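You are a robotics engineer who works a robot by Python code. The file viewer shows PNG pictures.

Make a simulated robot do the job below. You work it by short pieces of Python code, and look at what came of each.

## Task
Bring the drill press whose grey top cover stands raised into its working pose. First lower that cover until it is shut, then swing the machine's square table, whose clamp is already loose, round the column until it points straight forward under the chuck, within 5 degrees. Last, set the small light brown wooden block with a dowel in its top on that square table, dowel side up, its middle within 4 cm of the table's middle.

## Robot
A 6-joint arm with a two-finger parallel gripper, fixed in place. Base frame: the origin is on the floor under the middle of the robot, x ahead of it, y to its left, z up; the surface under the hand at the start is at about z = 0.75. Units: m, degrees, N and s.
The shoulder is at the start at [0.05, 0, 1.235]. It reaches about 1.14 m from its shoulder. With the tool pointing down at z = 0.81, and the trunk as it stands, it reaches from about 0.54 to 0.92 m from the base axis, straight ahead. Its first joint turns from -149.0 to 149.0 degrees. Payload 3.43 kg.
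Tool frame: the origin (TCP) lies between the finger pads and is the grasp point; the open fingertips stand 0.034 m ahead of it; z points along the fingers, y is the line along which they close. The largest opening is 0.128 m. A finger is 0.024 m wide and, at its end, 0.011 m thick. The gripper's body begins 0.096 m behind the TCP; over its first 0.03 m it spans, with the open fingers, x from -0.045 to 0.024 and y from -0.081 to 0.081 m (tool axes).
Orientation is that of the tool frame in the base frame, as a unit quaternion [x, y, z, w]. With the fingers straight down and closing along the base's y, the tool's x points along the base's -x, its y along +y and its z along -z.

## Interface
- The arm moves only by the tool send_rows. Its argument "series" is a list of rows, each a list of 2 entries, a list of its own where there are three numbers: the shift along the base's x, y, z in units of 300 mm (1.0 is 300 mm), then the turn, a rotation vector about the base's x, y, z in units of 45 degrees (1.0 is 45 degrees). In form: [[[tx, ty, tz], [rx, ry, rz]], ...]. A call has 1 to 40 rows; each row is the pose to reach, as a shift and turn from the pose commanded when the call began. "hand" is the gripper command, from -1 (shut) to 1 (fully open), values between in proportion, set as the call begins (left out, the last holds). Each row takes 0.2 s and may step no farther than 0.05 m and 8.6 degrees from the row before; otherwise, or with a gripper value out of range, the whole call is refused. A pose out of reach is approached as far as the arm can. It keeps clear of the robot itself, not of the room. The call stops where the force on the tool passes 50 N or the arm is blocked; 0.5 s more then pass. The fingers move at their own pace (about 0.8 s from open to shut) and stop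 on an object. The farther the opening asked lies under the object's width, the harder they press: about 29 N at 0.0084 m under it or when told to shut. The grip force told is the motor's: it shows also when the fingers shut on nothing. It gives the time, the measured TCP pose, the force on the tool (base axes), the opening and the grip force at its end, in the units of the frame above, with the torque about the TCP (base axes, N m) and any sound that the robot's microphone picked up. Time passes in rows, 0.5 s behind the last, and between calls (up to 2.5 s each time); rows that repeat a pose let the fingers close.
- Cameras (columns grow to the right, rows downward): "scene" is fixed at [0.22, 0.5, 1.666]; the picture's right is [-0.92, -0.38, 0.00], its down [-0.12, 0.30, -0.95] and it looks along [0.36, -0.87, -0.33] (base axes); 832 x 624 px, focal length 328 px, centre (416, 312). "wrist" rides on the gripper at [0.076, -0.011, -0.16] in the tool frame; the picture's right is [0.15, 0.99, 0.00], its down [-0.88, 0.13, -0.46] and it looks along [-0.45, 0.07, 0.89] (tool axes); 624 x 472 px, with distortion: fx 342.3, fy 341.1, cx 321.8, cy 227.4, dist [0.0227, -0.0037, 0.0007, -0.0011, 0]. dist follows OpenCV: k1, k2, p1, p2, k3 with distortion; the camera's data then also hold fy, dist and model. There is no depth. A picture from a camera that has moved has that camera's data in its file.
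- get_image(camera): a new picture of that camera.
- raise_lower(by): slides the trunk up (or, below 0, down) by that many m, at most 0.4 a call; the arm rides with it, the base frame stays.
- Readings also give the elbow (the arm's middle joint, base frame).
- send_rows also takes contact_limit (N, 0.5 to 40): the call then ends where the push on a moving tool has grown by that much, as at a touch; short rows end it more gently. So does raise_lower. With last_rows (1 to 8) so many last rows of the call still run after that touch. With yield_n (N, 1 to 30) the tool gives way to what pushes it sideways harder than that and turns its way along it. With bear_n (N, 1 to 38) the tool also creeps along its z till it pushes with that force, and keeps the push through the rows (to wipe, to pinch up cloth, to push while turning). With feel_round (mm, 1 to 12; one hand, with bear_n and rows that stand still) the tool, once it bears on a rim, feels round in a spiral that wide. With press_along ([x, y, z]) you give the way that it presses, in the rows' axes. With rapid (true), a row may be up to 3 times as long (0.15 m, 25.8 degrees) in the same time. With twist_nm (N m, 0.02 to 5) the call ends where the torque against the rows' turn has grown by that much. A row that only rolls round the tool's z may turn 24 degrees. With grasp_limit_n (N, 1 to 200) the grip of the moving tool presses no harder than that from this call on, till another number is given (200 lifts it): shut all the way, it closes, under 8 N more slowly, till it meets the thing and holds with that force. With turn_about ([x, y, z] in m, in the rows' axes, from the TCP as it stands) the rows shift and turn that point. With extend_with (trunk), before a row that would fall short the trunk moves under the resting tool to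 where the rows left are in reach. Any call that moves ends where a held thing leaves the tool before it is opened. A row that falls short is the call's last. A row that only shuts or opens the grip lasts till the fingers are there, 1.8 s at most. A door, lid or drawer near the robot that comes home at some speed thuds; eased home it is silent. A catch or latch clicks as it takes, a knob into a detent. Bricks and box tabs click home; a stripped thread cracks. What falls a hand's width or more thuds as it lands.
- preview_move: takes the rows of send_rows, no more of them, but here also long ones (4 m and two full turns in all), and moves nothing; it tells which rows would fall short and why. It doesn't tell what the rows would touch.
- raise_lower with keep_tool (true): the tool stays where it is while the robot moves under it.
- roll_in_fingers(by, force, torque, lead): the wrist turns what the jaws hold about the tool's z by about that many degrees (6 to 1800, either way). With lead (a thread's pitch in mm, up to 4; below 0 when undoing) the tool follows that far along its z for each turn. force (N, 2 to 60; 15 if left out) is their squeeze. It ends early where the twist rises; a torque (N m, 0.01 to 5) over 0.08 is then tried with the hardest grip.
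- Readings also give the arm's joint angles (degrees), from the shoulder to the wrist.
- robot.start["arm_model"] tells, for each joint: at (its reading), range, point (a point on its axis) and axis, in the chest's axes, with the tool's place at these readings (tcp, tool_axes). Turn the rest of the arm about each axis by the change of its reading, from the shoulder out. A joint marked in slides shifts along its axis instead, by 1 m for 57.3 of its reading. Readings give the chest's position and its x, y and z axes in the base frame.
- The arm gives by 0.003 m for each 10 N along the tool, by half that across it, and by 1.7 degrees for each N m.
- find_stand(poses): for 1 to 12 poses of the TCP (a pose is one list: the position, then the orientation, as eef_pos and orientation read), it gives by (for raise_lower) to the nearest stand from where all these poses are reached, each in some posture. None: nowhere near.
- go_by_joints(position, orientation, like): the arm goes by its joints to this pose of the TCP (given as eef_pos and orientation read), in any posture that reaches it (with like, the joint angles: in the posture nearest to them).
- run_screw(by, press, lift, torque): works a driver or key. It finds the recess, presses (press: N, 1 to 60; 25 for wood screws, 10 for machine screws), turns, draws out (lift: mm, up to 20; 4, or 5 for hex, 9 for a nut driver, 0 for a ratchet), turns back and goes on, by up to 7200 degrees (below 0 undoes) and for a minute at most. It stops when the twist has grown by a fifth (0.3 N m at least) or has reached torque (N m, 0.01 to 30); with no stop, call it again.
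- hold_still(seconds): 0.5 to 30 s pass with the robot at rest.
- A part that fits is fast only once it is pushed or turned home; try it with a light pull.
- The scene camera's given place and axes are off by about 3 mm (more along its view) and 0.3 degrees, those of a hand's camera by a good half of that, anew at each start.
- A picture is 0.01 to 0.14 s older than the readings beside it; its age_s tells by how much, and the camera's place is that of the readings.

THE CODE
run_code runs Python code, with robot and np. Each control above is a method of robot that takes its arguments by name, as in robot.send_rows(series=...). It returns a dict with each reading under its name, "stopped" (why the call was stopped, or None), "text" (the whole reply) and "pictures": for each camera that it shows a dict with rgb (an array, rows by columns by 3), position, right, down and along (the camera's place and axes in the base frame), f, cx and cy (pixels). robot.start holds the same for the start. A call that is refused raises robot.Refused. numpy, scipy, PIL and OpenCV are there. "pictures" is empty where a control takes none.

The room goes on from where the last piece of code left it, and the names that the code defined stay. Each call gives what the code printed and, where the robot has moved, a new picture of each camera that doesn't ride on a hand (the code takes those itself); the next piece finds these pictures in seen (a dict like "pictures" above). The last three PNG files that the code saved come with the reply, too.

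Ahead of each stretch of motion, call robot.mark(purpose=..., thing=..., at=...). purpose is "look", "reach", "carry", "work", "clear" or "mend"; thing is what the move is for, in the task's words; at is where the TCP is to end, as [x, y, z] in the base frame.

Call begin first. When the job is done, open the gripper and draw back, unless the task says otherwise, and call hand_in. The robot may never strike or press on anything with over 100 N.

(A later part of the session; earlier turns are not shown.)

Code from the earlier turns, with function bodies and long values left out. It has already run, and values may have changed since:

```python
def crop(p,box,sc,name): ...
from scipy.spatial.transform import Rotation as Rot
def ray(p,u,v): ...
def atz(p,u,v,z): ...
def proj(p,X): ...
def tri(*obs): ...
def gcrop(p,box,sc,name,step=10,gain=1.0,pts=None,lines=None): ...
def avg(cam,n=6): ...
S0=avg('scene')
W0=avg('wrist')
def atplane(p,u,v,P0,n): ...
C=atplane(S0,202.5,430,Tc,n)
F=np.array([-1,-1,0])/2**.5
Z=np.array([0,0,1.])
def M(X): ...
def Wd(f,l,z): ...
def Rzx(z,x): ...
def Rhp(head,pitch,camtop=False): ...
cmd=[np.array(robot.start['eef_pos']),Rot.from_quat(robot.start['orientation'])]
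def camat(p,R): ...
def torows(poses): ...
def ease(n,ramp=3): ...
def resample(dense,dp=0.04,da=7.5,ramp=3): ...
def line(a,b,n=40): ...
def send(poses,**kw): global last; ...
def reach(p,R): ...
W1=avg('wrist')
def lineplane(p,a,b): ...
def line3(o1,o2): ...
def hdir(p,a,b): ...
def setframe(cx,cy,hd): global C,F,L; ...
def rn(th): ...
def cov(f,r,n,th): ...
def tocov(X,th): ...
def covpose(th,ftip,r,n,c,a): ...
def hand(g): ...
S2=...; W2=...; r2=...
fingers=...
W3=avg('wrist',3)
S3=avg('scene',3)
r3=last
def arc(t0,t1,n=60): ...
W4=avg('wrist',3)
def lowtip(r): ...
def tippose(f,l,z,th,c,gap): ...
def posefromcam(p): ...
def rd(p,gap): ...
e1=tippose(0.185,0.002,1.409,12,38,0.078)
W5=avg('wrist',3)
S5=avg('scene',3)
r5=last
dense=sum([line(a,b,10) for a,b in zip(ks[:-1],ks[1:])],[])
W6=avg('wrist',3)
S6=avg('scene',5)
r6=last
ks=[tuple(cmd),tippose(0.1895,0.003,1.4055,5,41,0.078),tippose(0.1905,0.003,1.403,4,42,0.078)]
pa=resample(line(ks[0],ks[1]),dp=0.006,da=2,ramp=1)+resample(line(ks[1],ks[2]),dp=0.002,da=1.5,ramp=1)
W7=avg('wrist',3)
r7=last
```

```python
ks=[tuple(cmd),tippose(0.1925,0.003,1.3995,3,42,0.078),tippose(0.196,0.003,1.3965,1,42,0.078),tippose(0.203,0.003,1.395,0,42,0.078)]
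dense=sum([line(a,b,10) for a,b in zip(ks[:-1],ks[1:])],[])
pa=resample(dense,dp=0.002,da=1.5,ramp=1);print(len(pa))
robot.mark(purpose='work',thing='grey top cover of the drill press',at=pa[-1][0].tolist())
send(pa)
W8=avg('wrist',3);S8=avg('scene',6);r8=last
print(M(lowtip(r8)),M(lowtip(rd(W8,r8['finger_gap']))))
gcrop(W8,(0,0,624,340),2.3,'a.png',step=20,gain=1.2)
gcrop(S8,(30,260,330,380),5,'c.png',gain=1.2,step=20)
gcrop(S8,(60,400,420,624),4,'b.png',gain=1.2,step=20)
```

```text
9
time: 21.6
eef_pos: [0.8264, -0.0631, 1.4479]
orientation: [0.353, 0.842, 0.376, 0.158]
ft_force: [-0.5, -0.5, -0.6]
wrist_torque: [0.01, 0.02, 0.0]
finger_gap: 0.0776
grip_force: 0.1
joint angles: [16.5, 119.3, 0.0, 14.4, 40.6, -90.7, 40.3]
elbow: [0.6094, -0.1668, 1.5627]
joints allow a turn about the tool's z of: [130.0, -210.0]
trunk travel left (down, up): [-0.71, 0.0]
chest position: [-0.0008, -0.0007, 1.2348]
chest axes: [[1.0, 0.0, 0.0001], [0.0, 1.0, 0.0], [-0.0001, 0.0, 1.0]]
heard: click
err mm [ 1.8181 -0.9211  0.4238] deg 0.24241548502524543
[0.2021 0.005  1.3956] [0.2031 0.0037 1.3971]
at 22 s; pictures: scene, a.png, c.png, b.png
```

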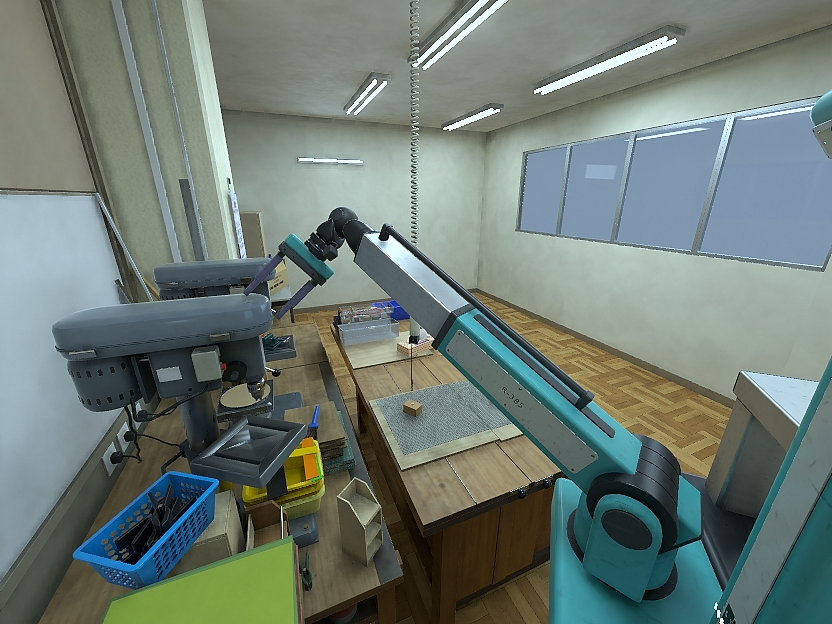

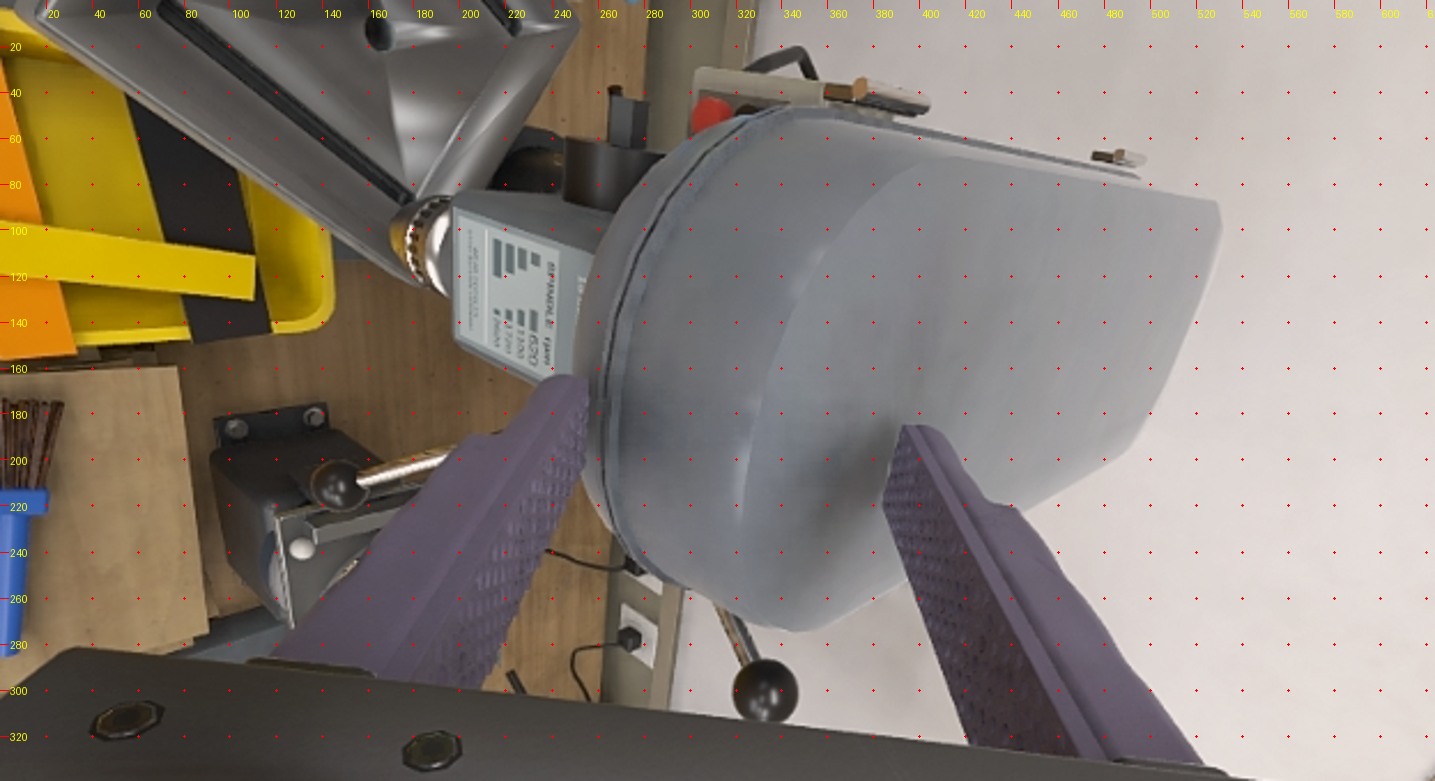

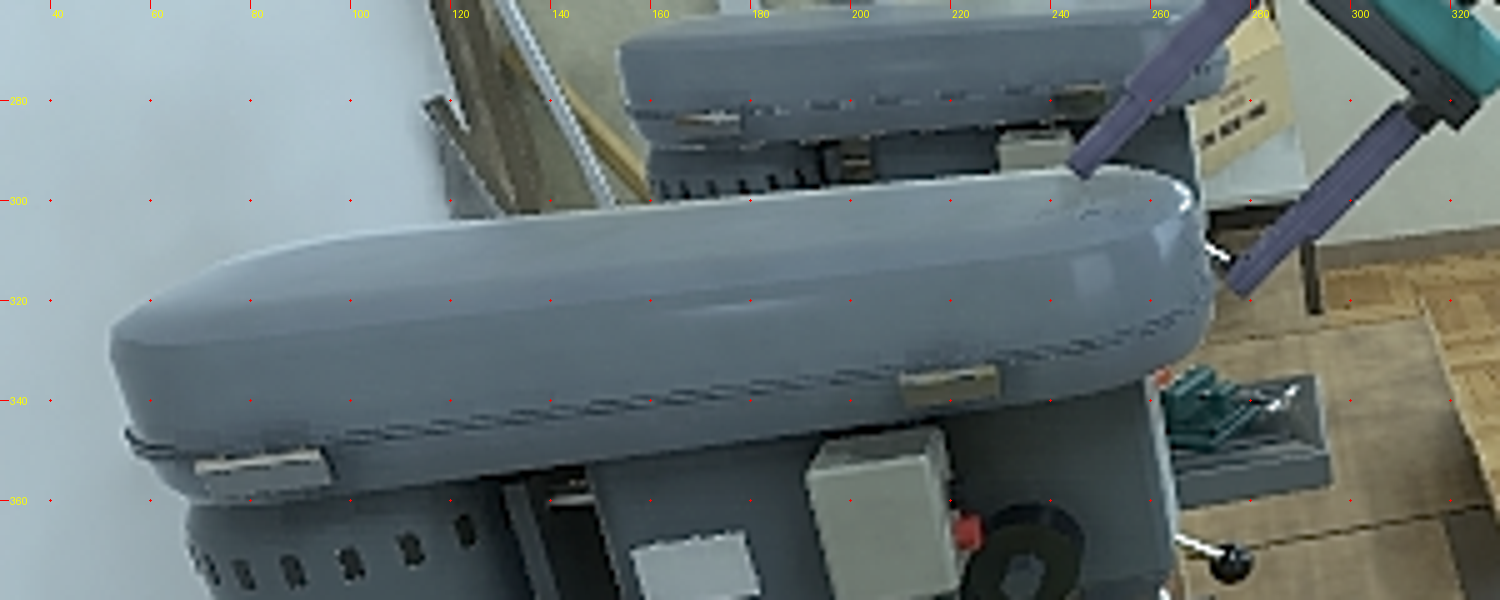

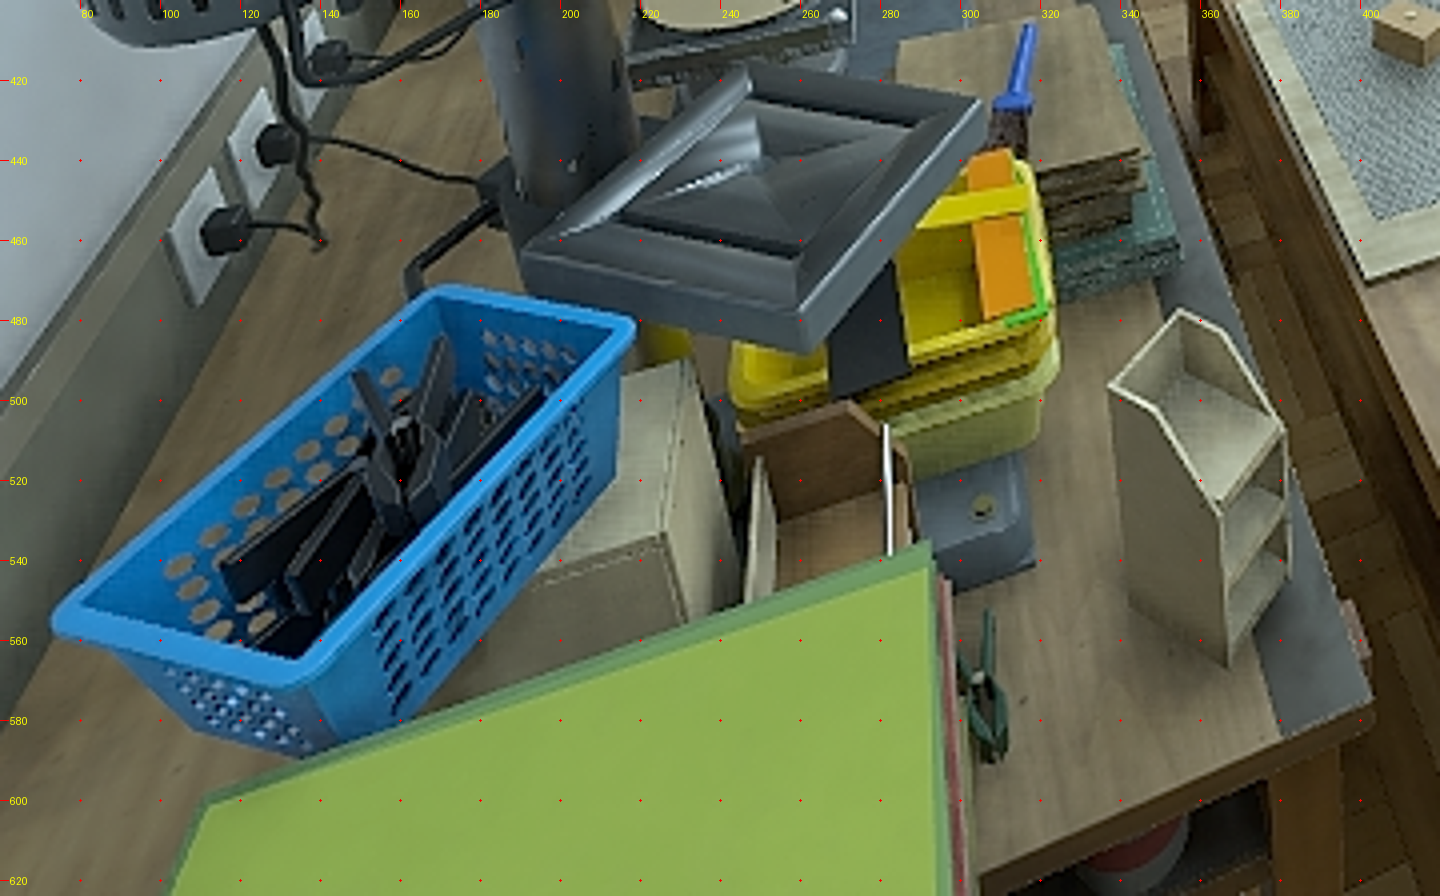

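```python
gcrop(W8,(0,0,280,170),5,'a.png',step=10,gain=1.3)
gcrop(W1,(300,0,500,110),7,'b.png',step=10,gain=1.3)
for nm,o in dict(hole=((S0,250,440.5),(W1,392.5,9),(W8,165,14)),D=((S0,190,463),(W1,382,52),(W8,251,12)),green=((S0,293,536),(W1,624,0)),green2=((S0,111,599),(W1,478,68)),
    orange=((S0,318,477),(W0,520,146)),black=((S0,287,492),(W0,554,179)),shelf=((S0,366,528),(W0,606,10)),shelf2=((S0,337,496),(W0,596,80)),rack=((S0,272,500),(W0,577,157)),chuck=((S0,258.5,400),(W1,339,28)),ball=((S0,276,372),(W8,147,210.5)),upball=((W1,229.5,187.5),(W8,333,300))).items():
    X,e=tri(*o);print(nm,X,M(X),e)
```

```text
hole [0.8298 0.0593 1.1171] [ 0.1129 -0.0804  1.1171] [0.0042, 0.004, 0.0022]
D [0.8975 0.1595 1.1134] [-0.0055 -0.1047  1.1134] [0.0041, 0.0045, 0.0004]
green [0.568  0.1956 1.104 ] [ 0.2051 -0.3607  1.104 ] [0.0114, 0.0114]
green2 [0.7833 0.3679 1.068 ] [-0.0694 -0.3337  1.068 ] [0.01, 0.01]
orange [ 0.7448 -0.0571  0.9319] [ 0.255  -0.0564  0.9319] [0.0024, 0.0024]
black [0.7869 0.0157 0.9329] [ 0.1741 -0.0791  0.9329] [0.0032, 0.0032]
shelf [ 0.56   -0.0001  0.8982] [ 0.3475 -0.2263  0.8982] [0.0011, 0.0011]
shelf2 [ 0.6454 -0.0095  0.9548] [ 0.2929 -0.1599  0.9548] [0.0024, 0.0024]
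rack [0.7714 0.049  0.9371] [ 0.162  -0.1137  0.9371] [0.0291, 0.0291]
chuck [ 0.87   -0.0135  1.1761] [ 0.135  -0.0001  1.1761] [0.0022, 0.0022]
ball [ 0.9172 -0.1246  1.1905] [0.1788 0.1123 1.1905] [0.0022, 0.0022]
upball [ 0.9582 -0.0904  1.4167] [0.1256 0.1165 1.4167] [0.0008, 0.0008]
at 22 s; pictures: a.png, b.png
```

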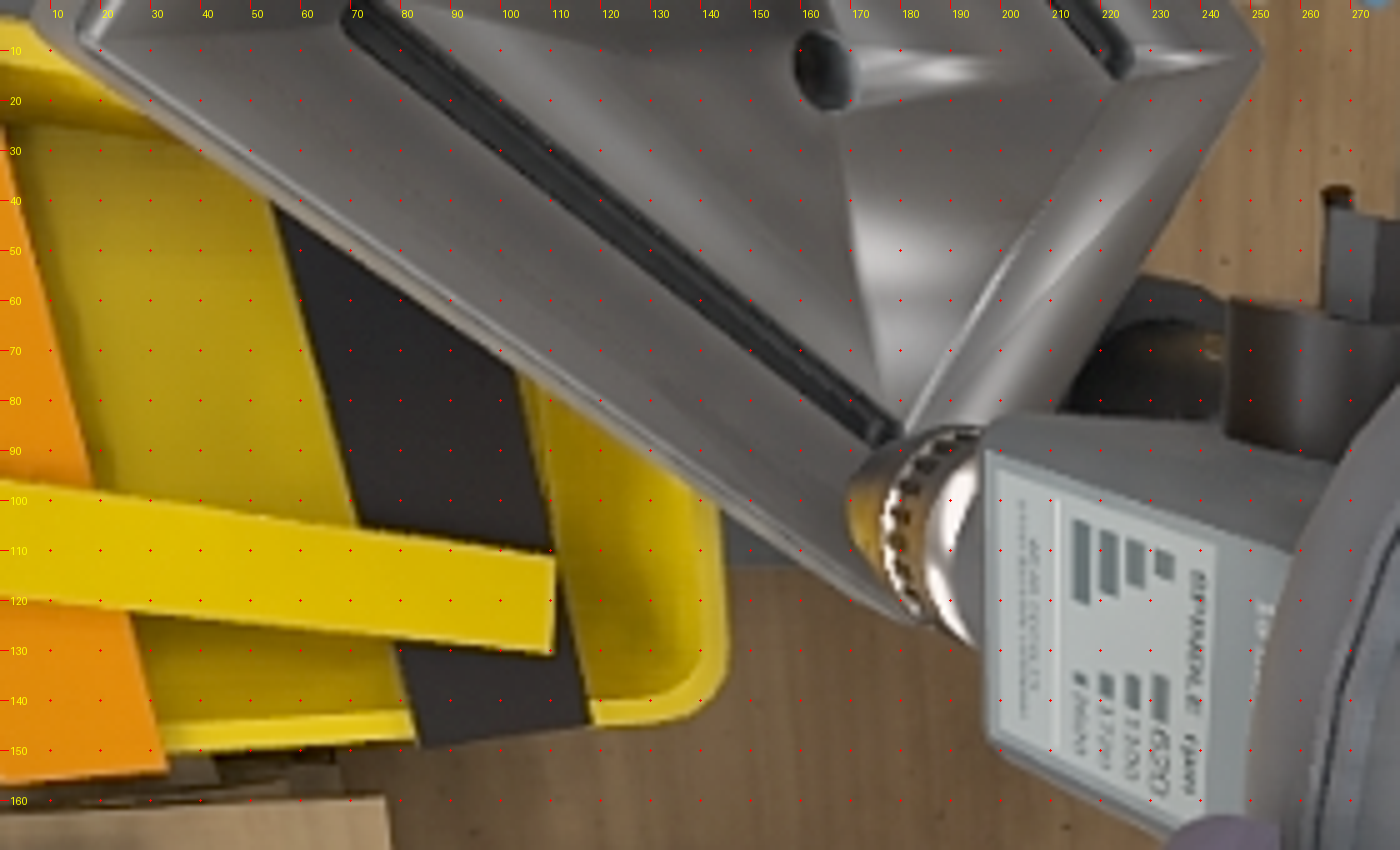

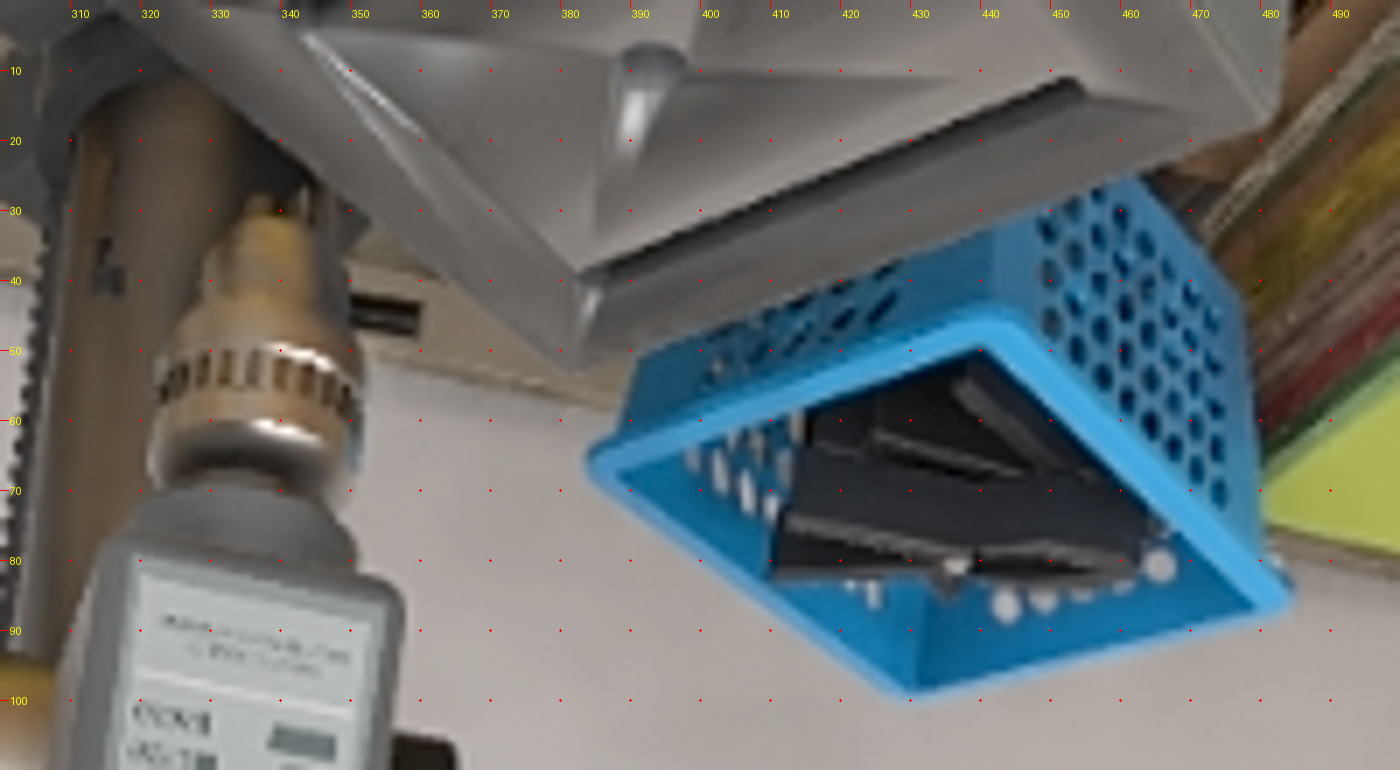

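```python
from scipy.optimize import least_squares
obs=dict(
hole=((S0,250,440.3),(W1,392.5,9.3),(W8,165,14)),
D=((S0,190,463),(W1,381.5,53),(W8,252.5,11)),
Cc=((S0,260,478),(W1,481.5,17)),
B=((S0,305,424.5),(W8,16.5,7)),
A=((S0,246,415.8),(W8,186,125.5)),
Din=((S0,212,455),(W1,382.5,39),(W8,224.5,15)),
Bin=((S0,289,431.5),(W8,68,4)),
Ain=((S0,246.5,424),(W0,608,312),(W8,178,88)),
Blow=((S0,306.5,433.5),(W0,607,187)),
chuck=((S0,258.5,400),(W1,339,28)),
red=((S0,225.5,366),(W1,364,144.5),(W8,309.5,51)),
knob=((S0,150,268.5),(W1,388,299)),
pin=((W1,371.5,196),(W2,326,62),(W3,322.5,53),(W4,345,31.5),(W8,374,38.5),(S0,229.5,335.5)),
ball=((S0,276,372.3),(W8,147,210.5)),
upball=((W1,229.5,187.5),(W8,333,300)),
dowel=((S0,412.6,403.6),(W0,153.5,51)),
mat=((S0,401.5,470),(W0,353,23)),
shelf=((S0,366,528),(W0,606,10)),
shelf2=((S0,337,496),(W0,596,80)),
)
names=list(obs)
def corr(p,x):
    q=dict(p);A=np.c_[p['right'],p['down'],p['along']]
    d=x[6:12] if p.get('dist') is not None else x[:6]
    B=A@Rot.from_rotvec(d[3:]).as_matrix()
    q.update(position=p['position']+A@d[:3],right=B[:,0],down=B[:,1],along=B[:,2]);return q
fix=[(S2,fingers(r2)[1][2],(283,285.8)),(S2,fingers(r2)[0][2],(281.3,308.3)),(S3,fingers(r3)[0][2],(248.7,312)),(S5,fingers(r5)[0][1],(239.3,292.8))]
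def res(x):
    out=[x[:3]/[.003,.003,.006],x[3:6]/np.radians(.3),x[6:9]/[.0017,.0017,.003],x[9:12]/np.radians(.17)]
    for i,n in enumerate(names):
        for p,u,v in obs[n]:
            out.append((proj(corr(p,x),x[12+3*i:15+3*i])[0]-[u,v])/(1.8 if p.get('dist') is not None else 0.8))
    for p,X,uv in fix: out.append((proj(corr(p,x),X)[0]-uv)/0.8)
    return np.concatenate(out)
x0=np.r_[np.zeros(12),np.concatenate([tri(*obs[n])[0] for n in names])]
sol=least_squares(res,x0,loss='soft_l1',x_scale=0.01);xc=sol.x
print(xc[:3],np.degrees(xc[3:6]),xc[6:9],np.degrees(xc[9:12]),sol.cost,0.5*np.sum(res(x0)**2))
PT={n:xc[12+3*i:15+3*i] for i,n in enumerate(names)}
for n in names: print(n,PT[n],M(PT[n]),[ (proj(corr(p,xc),PT[n])[0]-[u,v]).round(1).tolist() for p,u,v in obs[n]])
for a,b in (('B','A'),('Cc','D'),('B','Cc'),('A','D')):
    d=PT[b]-PT[a];print(a,b,np.linalg.norm(d),np.degrees(np.arctan2(d[1],d[0])))
Sc=corr(S8,xc)
print('cover seam dir',hdir(Sc,(80,350),(228,333)),hdir(corr(W1,xc),(337.5,207.5),(371.5,196)),hdir(corr(W8,xc),(374,38.5),(486,68)),hdir(corr(W0,xc),(490,0),(185,231)))
```

```text
[ 0.0003  0.0001 -0.0032] [-0.0297  0.108  -0.0922] [-0.0001  0.0005  0.0039] [-0.0651 -0.0729  0.012 ] 7.55546506809568 41.06552884122234
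hole [0.831  0.0595 1.1178] [ 0.112  -0.0796  1.1178] [[0.3, 0.3], [-0.4, 0.9], [-0.0, 0.2]]
D [0.8997 0.1602 1.1141] [-0.0076 -0.1037  1.1141] [[-0.0, -0.0], [-1.0, 0.2], [-0.4, -0.5]]
Cc [0.7228 0.1325 1.115 ] [ 0.1384 -0.2074  1.115 ] [[0.1, 0.1], [-0.3, 0.2]]
B [ 0.7518 -0.0413  1.1154] [ 0.239  -0.0628  1.1154] [[0.3, 0.0], [0.3, -0.0]]
A [ 0.9314 -0.0134  1.1108] [0.091  0.0427 1.1108] [[-0.7, -0.3], [-1.9, -0.2]]
Din [0.8788 0.1237 1.1126] [ 0.0329 -0.0922  1.1126] [[0.0, -0.1], [-0.3, -0.4], [0.2, -0.3]]
Bin [ 0.7733 -0.0071  1.1122] [ 0.1998 -0.0723  1.1122] [[0.4, 0.1], [0.6, -0.0]]
Ain [0.8935 0.0148 1.1144] [ 0.0984 -0.0039  1.1144] [[0.3, 0.1], [-0.1, 0.3], [0.5, -0.1]]
Blow [ 0.7511 -0.0423  1.086 ] [ 0.2402 -0.0625  1.086 ] [[0.5, 0.2], [0.2, 1.1]]
chuck [ 0.8697 -0.0125  1.1768] [ 0.1345 -0.001   1.1768] [[-0.1, -0.1], [0.2, -0.2]]
red [0.8537 0.0669 1.3182] [ 0.0905 -0.0691  1.3182] [[-0.4, -0.2], [0.2, 0.7], [-1.5, -0.1]]
knob [0.832  0.174  1.5569] [ 0.0312 -0.1608  1.5569] [[-0.0, 0.0], [-0.1, 0.2]]
pin [0.8279 0.0611 1.3965] [ 0.113  -0.0829  1.3965] [[-0.4, -0.6], [-0.1, 0.3], [2.5, -1.0], [1.4, 0.8], [-1.6, -0.1], [-0.2, -1.7]]
ball [ 0.9195 -0.126   1.1869] [0.1781 0.115  1.1869] [[0.2, 0.1], [0.4, 0.1]]
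upball [ 0.956  -0.091   1.4178] [0.1276 0.1154 1.4178] [[-0.1, 0.1], [-0.1, -0.1]]
dowel [ 0.7047 -0.6399  0.8099] [0.6908 0.3327 0.8099] [[0.1, -0.0], [0.1, 0.2]]
mat [ 0.6137 -0.3234  0.7608] [0.5349 0.0426 0.7608] [[-0.1, 0.0], [-0.0, -0.1]]
shelf [ 0.5608 -0.001   0.893 ] [ 0.3475 -0.2251  0.893 ] [[-0.5, -0.0], [-0.3, -1.2]]
shelf2 [ 0.6467 -0.0103  0.9505] [ 0.2926 -0.1584  0.9505] [[0.1, 0.0], [0.1, 0.3]]
B A 0.18181749652058338 8.820771775738866
Cc D 0.17900879613902076 8.909386043166144
B Cc 0.1761746149883118 99.46472699700648
A D 0.17653330614363708 100.35778625868761
cover seam dir 42.29138627954918 44.30179130868569 43.91132879745567 134.9235277839881
at 22 s; pictures: none, as the robot has not moved
```

```python
setframe(0.967,0.082,44.2)
def Rside(head,pitch=0):
    h,p=np.radians([head,pitch]);z=[np.cos(h)*np.cos(p),np.sin(h)*np.cos(p),-np.sin(p)]
    return Rzx(z,[-np.sin(h),np.cos(h),0])
def hv(h): return np.array([np.cos(np.radians(h)),np.sin(np.radians(h)),0])
gp=PT['B']+0.012*hv(9.2)+0.024*hv(99.2);gp[2]=1.1005   # middle of the pinch
def tabpose(sw,head,back=0):
    q=C+Rot.from_euler('z',sw,degrees=True).apply(gp-C)
    return q-(0.019+back)*hv(head),Rside(head)
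for h0 in (35,40,45): print(h0,reach(*tabpose(0,h0)),reach(*tabpose(0,h0,0.055)))
for h1 in (60,65,70,75): print(h1,robot.preview_move(series=torows([tabpose(0,40,0.055),tabpose(0,40),tabpose(35,h1),tabpose(35,h1,0.05)]))['text'])
def bez(P,n=60):
    P=np.array(P);out=[]
    for t in np.linspace(0,1,n):
        Q=P.copy()
        while len(Q)>1:Q=Q[:-1]*(1-t)+Q[1:]*t
        out.append(Q[0])
    return out
def curve(P,Ra,Rb,t0=0,t1=1,n=60):
    ts=np.clip((np.linspace(0,1,n)-t0)/(t1-t0),0,1);ts=ts*ts*(3-2*ts);rv=(Rb*Ra.inv()).as_rotvec()
    return [(p,Rot.from_rotvec(t*rv)*Ra) for p,t in zip(bez(P,n),ts)]
pre=tabpose(0,40,0.06)
pa=resample(curve([cmd[0],cmd[0]+0.16*F+0.03*Z,pre[0]+0.10*Z,pre[0]],cmd[1],pre[1],0.1,1),dp=0.04,da=6)
for p,R in pa: print(M(p+R.apply([0,0.04,0.034])),M(p+R.apply([0,-0.05,0.034])),round(reach(p,R),3))
print(robot.preview_move(series=torows(pa))['text'])
```

```text
35 0.5364830466700935 0.5070224316387395
40 0.5552775401554886 0.5308950102465215
45 0.5753287784592918 0.5560797377527495
60 every row is in reach
65 every row is in reach
70 every row is in reach
75 would fall short: row 4 (row 4: the arm would meet the robot's body; short by 0.033 m and 0.0 degrees; no clear posture reaches the last pose from here; it does with the tool turned by [10.0, -3.0, -11.0] degrees about the base axes; with extend_with the robot looks for a place from which the rows are in reach)
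[0.1581 0.0039 1.4556] [0.2183 0.004  1.3888] 0.767
[0.1783 0.003  1.4565] [0.2385 0.0031 1.3897] 0.758
[ 0.2096 -0.0014  1.4485] [ 0.2693 -0.0013  1.3812] 0.738
[ 0.236  -0.0104  1.4258] [ 0.2918 -0.0105  1.3552] 0.699
[ 0.2508 -0.0206  1.3965] [ 0.3002 -0.021   1.3213] 0.657
[ 0.2586 -0.0307  1.3652] [ 0.3007 -0.0312  1.2856] 0.618
[ 0.2627 -0.0403  1.333 ] [ 0.2971 -0.0409  1.2499] 0.584
[ 0.2644 -0.0494  1.3004] [ 0.2911 -0.05    1.2144] 0.557
[ 0.2648 -0.0578  1.2672] [ 0.2838 -0.0583  1.1792] 0.537
[ 0.2642 -0.0654  1.2333] [ 0.2761 -0.0658  1.1441] 0.525
[ 0.2631 -0.072   1.1987] [ 0.2687 -0.0721  1.1089] 0.521
[ 0.262  -0.0762  1.1677] [ 0.2635 -0.0762  1.0777] 0.523
[ 0.2616 -0.0776  1.148 ] [ 0.2617 -0.0776  1.058 ] 0.527
[ 0.2615 -0.0777  1.1405] [ 0.2615 -0.0777  1.0505] 0.529
every row is in reach
at 22 s; pictures: scene
```

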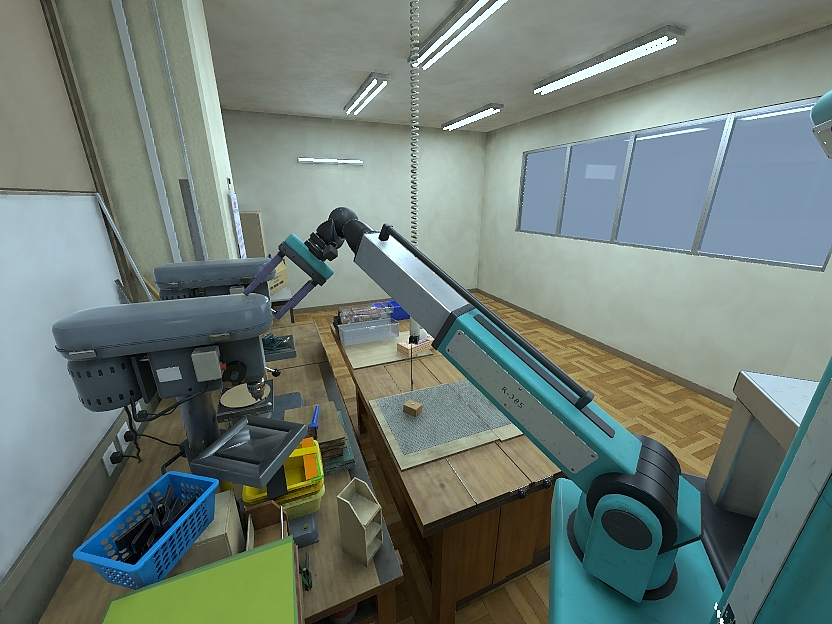

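```python
robot.mark(purpose='reach',thing="drill press's square table",at=pre[0].tolist())
send(pa,hand=hand(0.066))
W9=corr(avg('wrist',3),xc);S9=corr(avg('scene',3),xc);r9=last
tb=np.array([PT[k] for k in ('A','B','Cc','D','A')])
gcrop(W9,(0,0,624,340),2.3,'a.png',step=20,gain=1.2,lines=[tb],pts=[gp])
gcrop(S9,(170,360,420,520),5,'c.png',gain=1.2,step=20,lines=fingers(r9))
```

```text
time: 24.7
eef_pos: [0.699, -0.0688, 1.0992]
orientation: [0.298, 0.639, 0.643, 0.299]
ft_force: [0.5, 0.5, 1.1]
wrist_torque: [0.02, 0.03, 0.03]
finger_gap: 0.0676
grip_force: 0.0
joint angles: [26.1, 75.2, 0.0, 0.7, 96.7, -67.1, -16.2]
elbow: [0.4259, -0.1809, 1.1253]
joints allow a turn about the tool's z of: [180.0, -150.0]
trunk travel left (down, up): [-0.71, 0.0]
chest position: [-0.0008, -0.0007, 1.2348]
chest axes: [[1.0, 0.0, 0.0001], [0.0, 1.0, 0.0], [-0.0001, 0.0, 1.0]]
err mm [-0.2806 -2.3745 -1.3   ] deg 0.33930181248082747
at 25 s; pictures: scene, a.png, c.png
```

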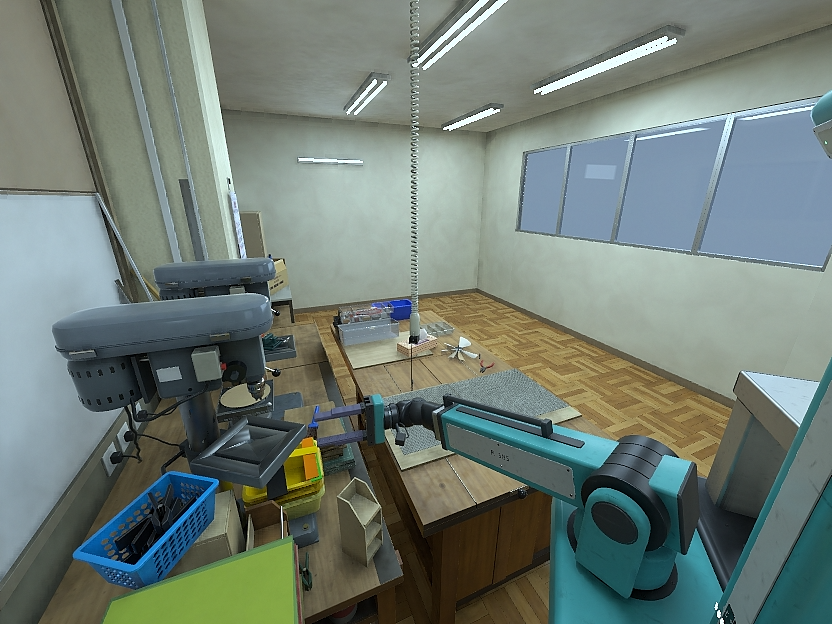

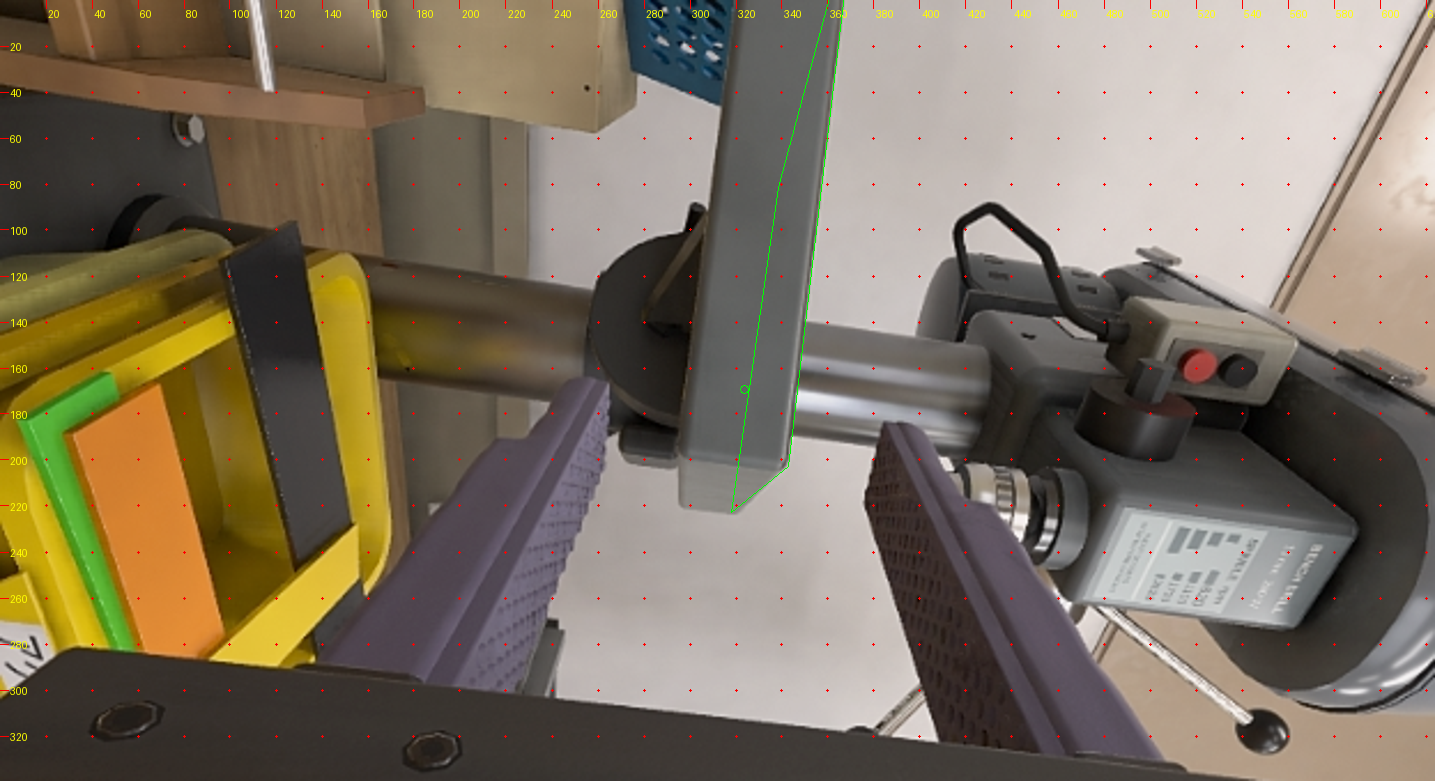

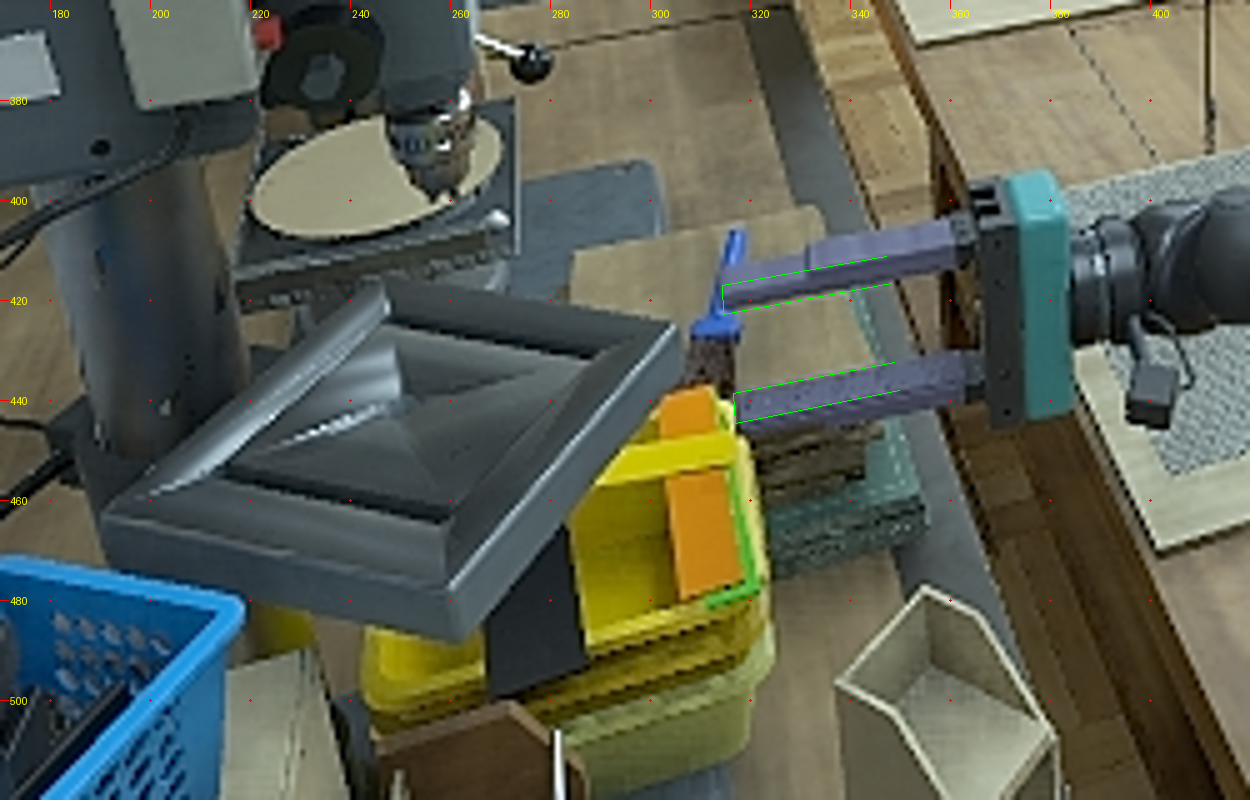

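```python
def vaxis(*o):
    A=[];b=[]
    for p,e1,e2 in o:
        ds=[]
        for e in (e1,e2):
            c,d=ray(p,*e);ds.append(d[:2]/np.linalg.norm(d[:2]))
        d=ds[0]+ds[1];d/=np.linalg.norm(d);n=np.array([-d[1],d[0]]);A.append(n);b.append(n@c[:2])
    X=np.linalg.lstsq(np.array(A),np.array(b),rcond=None)[0];return X,np.array(A)@X-b
print(vaxis((W9,(400,145.5),(370,187.3)),(S9,(185,430),(219,430))))
print(atplane(W9,296,196,PT['B'],hv(9.2)),atplane(W9,343,202,PT['B'],hv(9.2)))
gp[2]=1.1
g=tabpose(0,40)
robot.mark(purpose='reach',thing="drill press's square table",at=g[0].tolist())
send(resample(line(cmd,g),dp=0.018,ramp=2))
send([g],hand=-1,grasp_limit_n=18)
W10=corr(avg('wrist',2),xc);r10=last
gcrop(W10,(0,0,624,340),2,'a.png',step=20,gain=1.2,lines=[tb],pts=[gp])
```

```text
(array([0.9597, 0.0846]), array([-0.,  0.]))
[ 0.7517 -0.0407  1.0835] [ 0.7517 -0.0405  1.1155]
time: 26.3
eef_pos: [0.7461, -0.0281, 1.0996]
orientation: [0.298, 0.64, 0.643, 0.297]
ft_force: [-0.5, -0.8, -0.2]
wrist_torque: [0.01, -0.01, 0.01]
finger_gap: 0.0676
grip_force: 0.1
joint angles: [20.3, 76.0, 0.0, 2.2, 97.9, -61.4, -16.0]
elbow: [0.4665, -0.1546, 1.1257]
joints allow a turn about the tool's z of: [180.0, -150.0]
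trunk travel left (down, up): [-0.71, 0.0]
chest position: [-0.0008, -0.0007, 1.2347]
chest axes: [[1.0, 0.0, 0.0001], [0.0, 1.0, 0.0], [-0.0001, 0.0, 1.0]]
err mm [ 0.8567 -0.2417 -0.4   ] deg 0.35129950298508267
time: 28.6
eef_pos: [0.7465, -0.0277, 1.0992]
orientation: [0.298, 0.641, 0.642, 0.298]
ft_force: [-1.3, -0.1, -2.4]
mean force: [0.02, 0.05, -0.03]
wrist_torque: [-0.02, -0.04, 0.01]
finger_gap: 0.033
grip_force: 18.1
joint angles: [20.2, 76.0, 0.0, 2.2, 97.8, -61.4, -16.0]
elbow: [0.4665, -0.1546, 1.1257]
joints allow a turn about the tool's z of: [180.0, -150.0]
trunk travel left (down, up): [-0.71, 0.0]
chest position: [-0.0004, -0.0007, 1.2347]
chest axes: [[1.0, 0.0, -0.0002], [0.0, 1.0, 0.0], [0.0002, 0.0, 1.0]]
err mm [ 1.2567  0.1583 -0.8   ] deg 0.18547048200765576
at 29 s; pictures: scene, a.png
```

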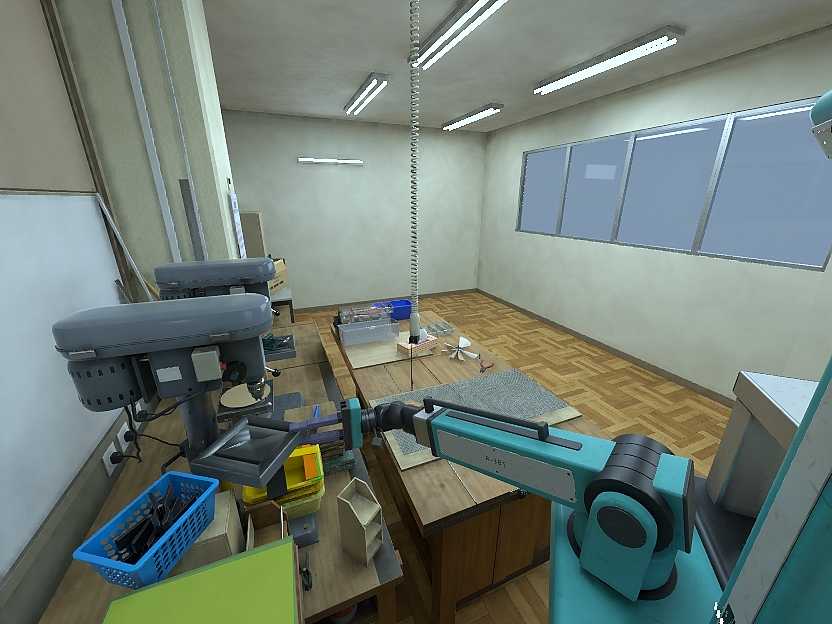

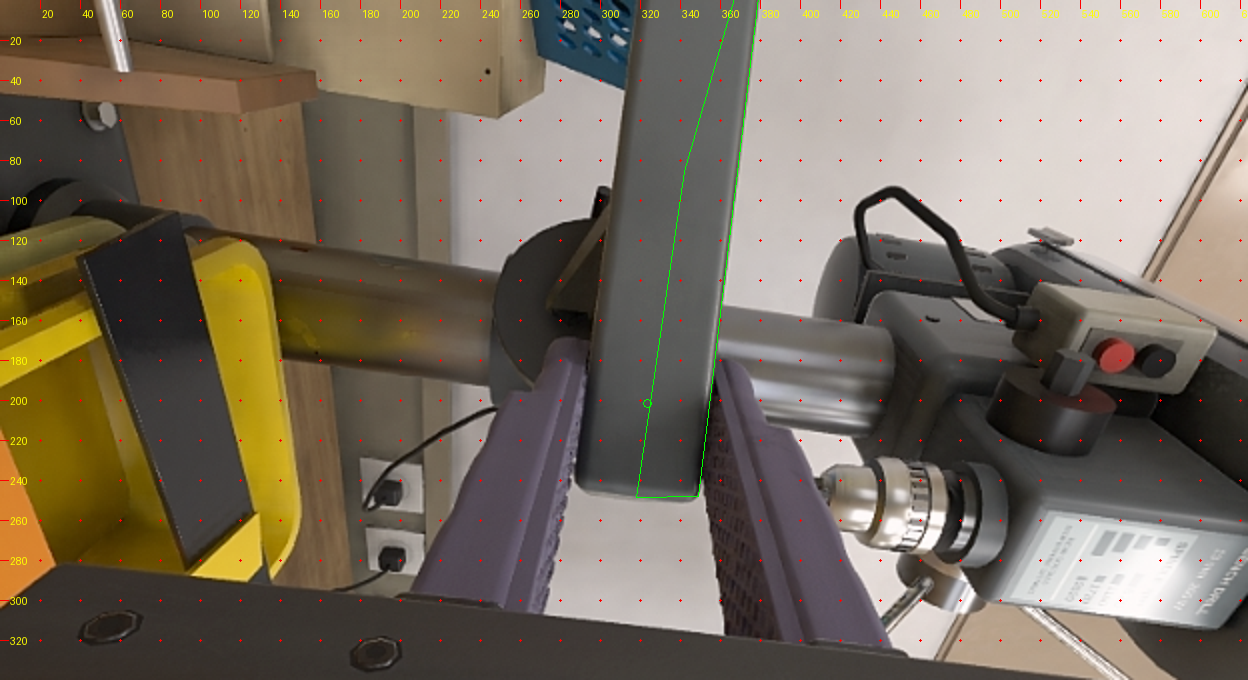

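```python
def prof(p,u,v0,v1):
    return p['rgb'][v0:v1,u-1:u+2].mean((1,2)).round(0).astype(int).tolist()
gcrop(W10,(150,100,450,300),5,'a.png',step=10,gain=1.2)
gcrop(S9,(160,370,280,470),10,'b.png',step=10,gain=1.6)
```

```text
at 29 s; pictures: a.png, b.png
```

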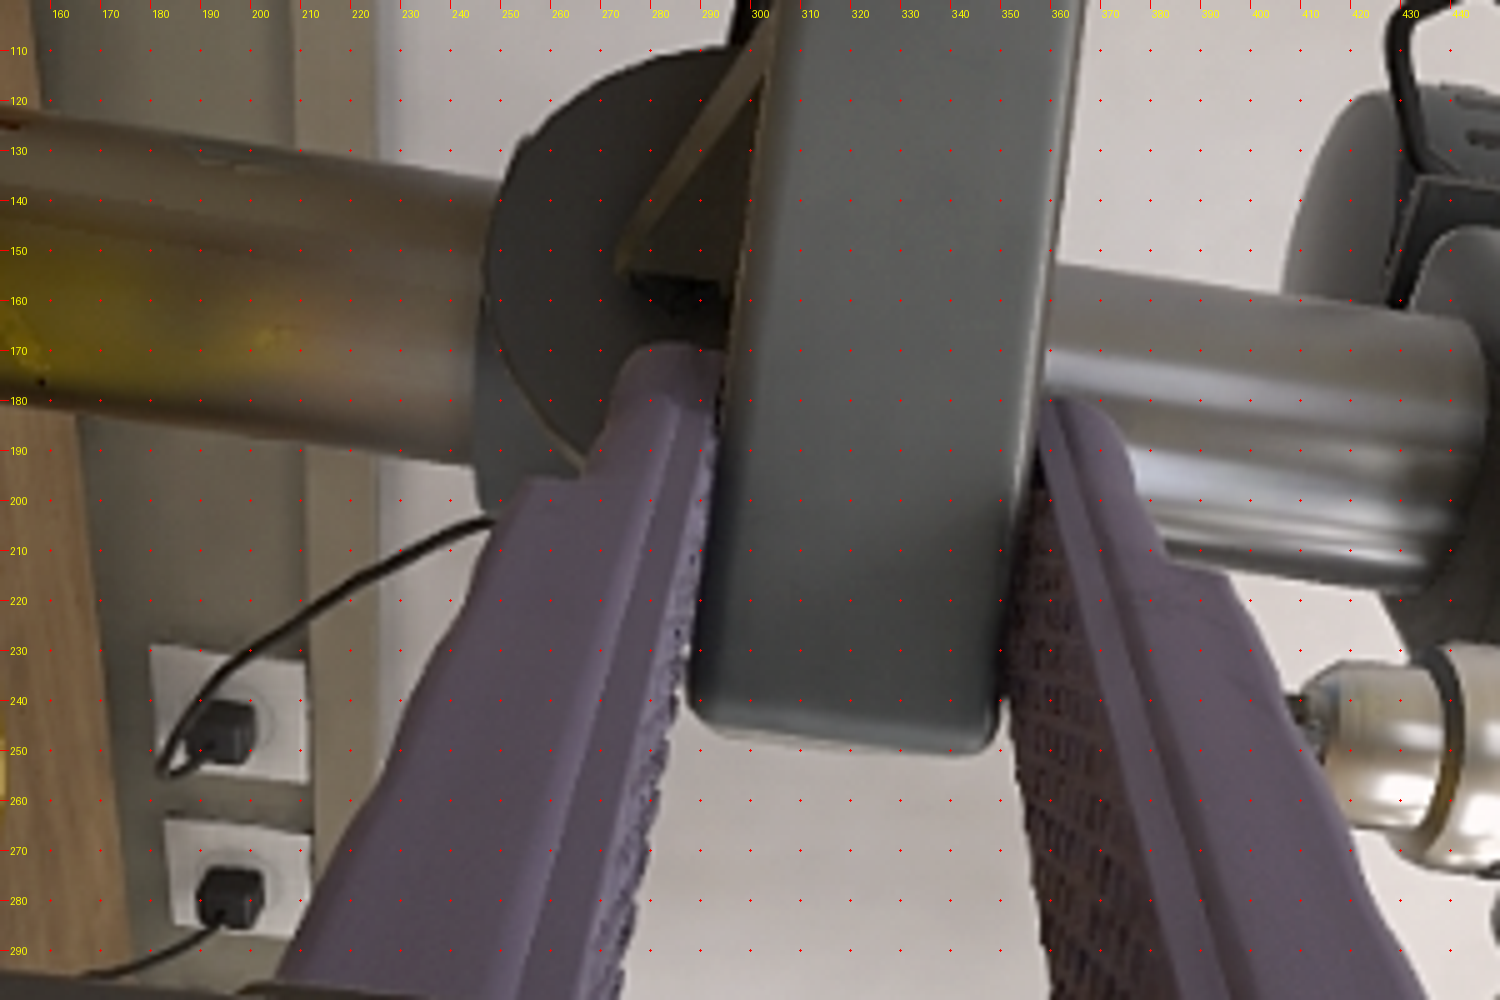

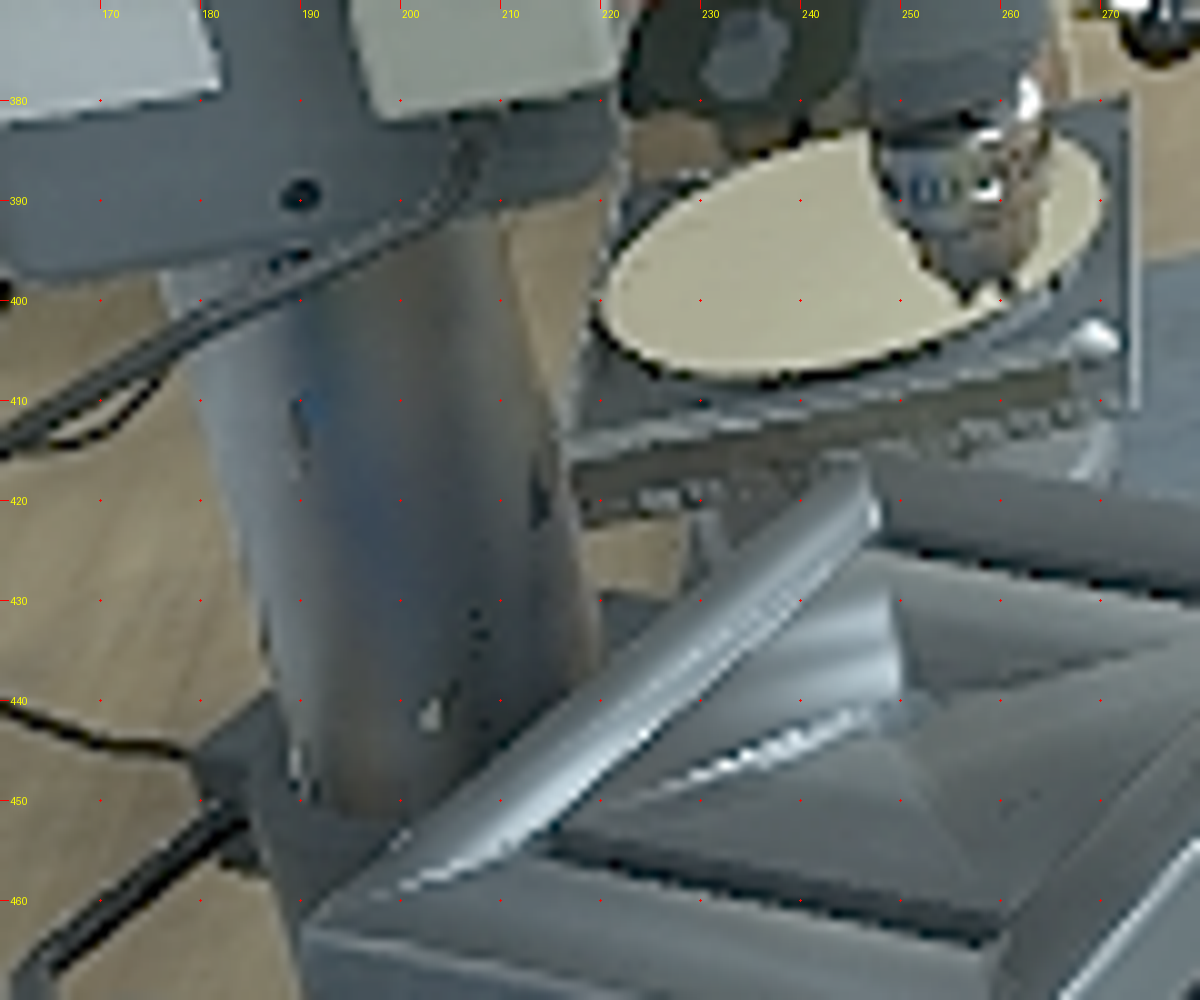

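```python
col,e=vaxis((W10,(240,135),(240,192.5)),(W10,(400,158),(400,214.5)),(S9,(182.5,420),(217,420)),(S9,(176.5,398),(211.3,396)));print(col,e)
ch,e=vaxis((W10,(424,232),(420,265)),(S9,(247,385),(264.8,385)),(corr(W1,xc),(322,55),(352,59)));print(ch,e)
d=col-ch;print('chuck dir',np.degrees(np.arctan2(d[1],d[0])),np.linalg.norm(d))
for t in (tb[:4].mean(0),PT['hole']):
    d=col-t[:2];print('table dir',np.degrees(np.arctan2(d[1],d[0])),np.linalg.norm(d))
setframe(0.962,0.083,44.3)
sw=resample([tabpose(s,40+s*27/35.3) for s in np.linspace(0,35.3,40)],dp=0.011,da=5)
print(len(sw),robot.preview_move(series=torows(sw+[tabpose(35.3,67,0.05)]))['text'])
```

```text
[0.9644 0.0814] [ 0.0001 -0.0001  0.     -0.    ]
[ 0.8677 -0.0118] [ 0.0002 -0.0001 -0.0001]
chuck dir 43.915261481294316 0.13428271409053819
table dir 8.987132870118378 0.13969202741293538
table dir 9.32237360639735 0.13521132107911105
17 every row is in reach
at 29 s; pictures: scene
```

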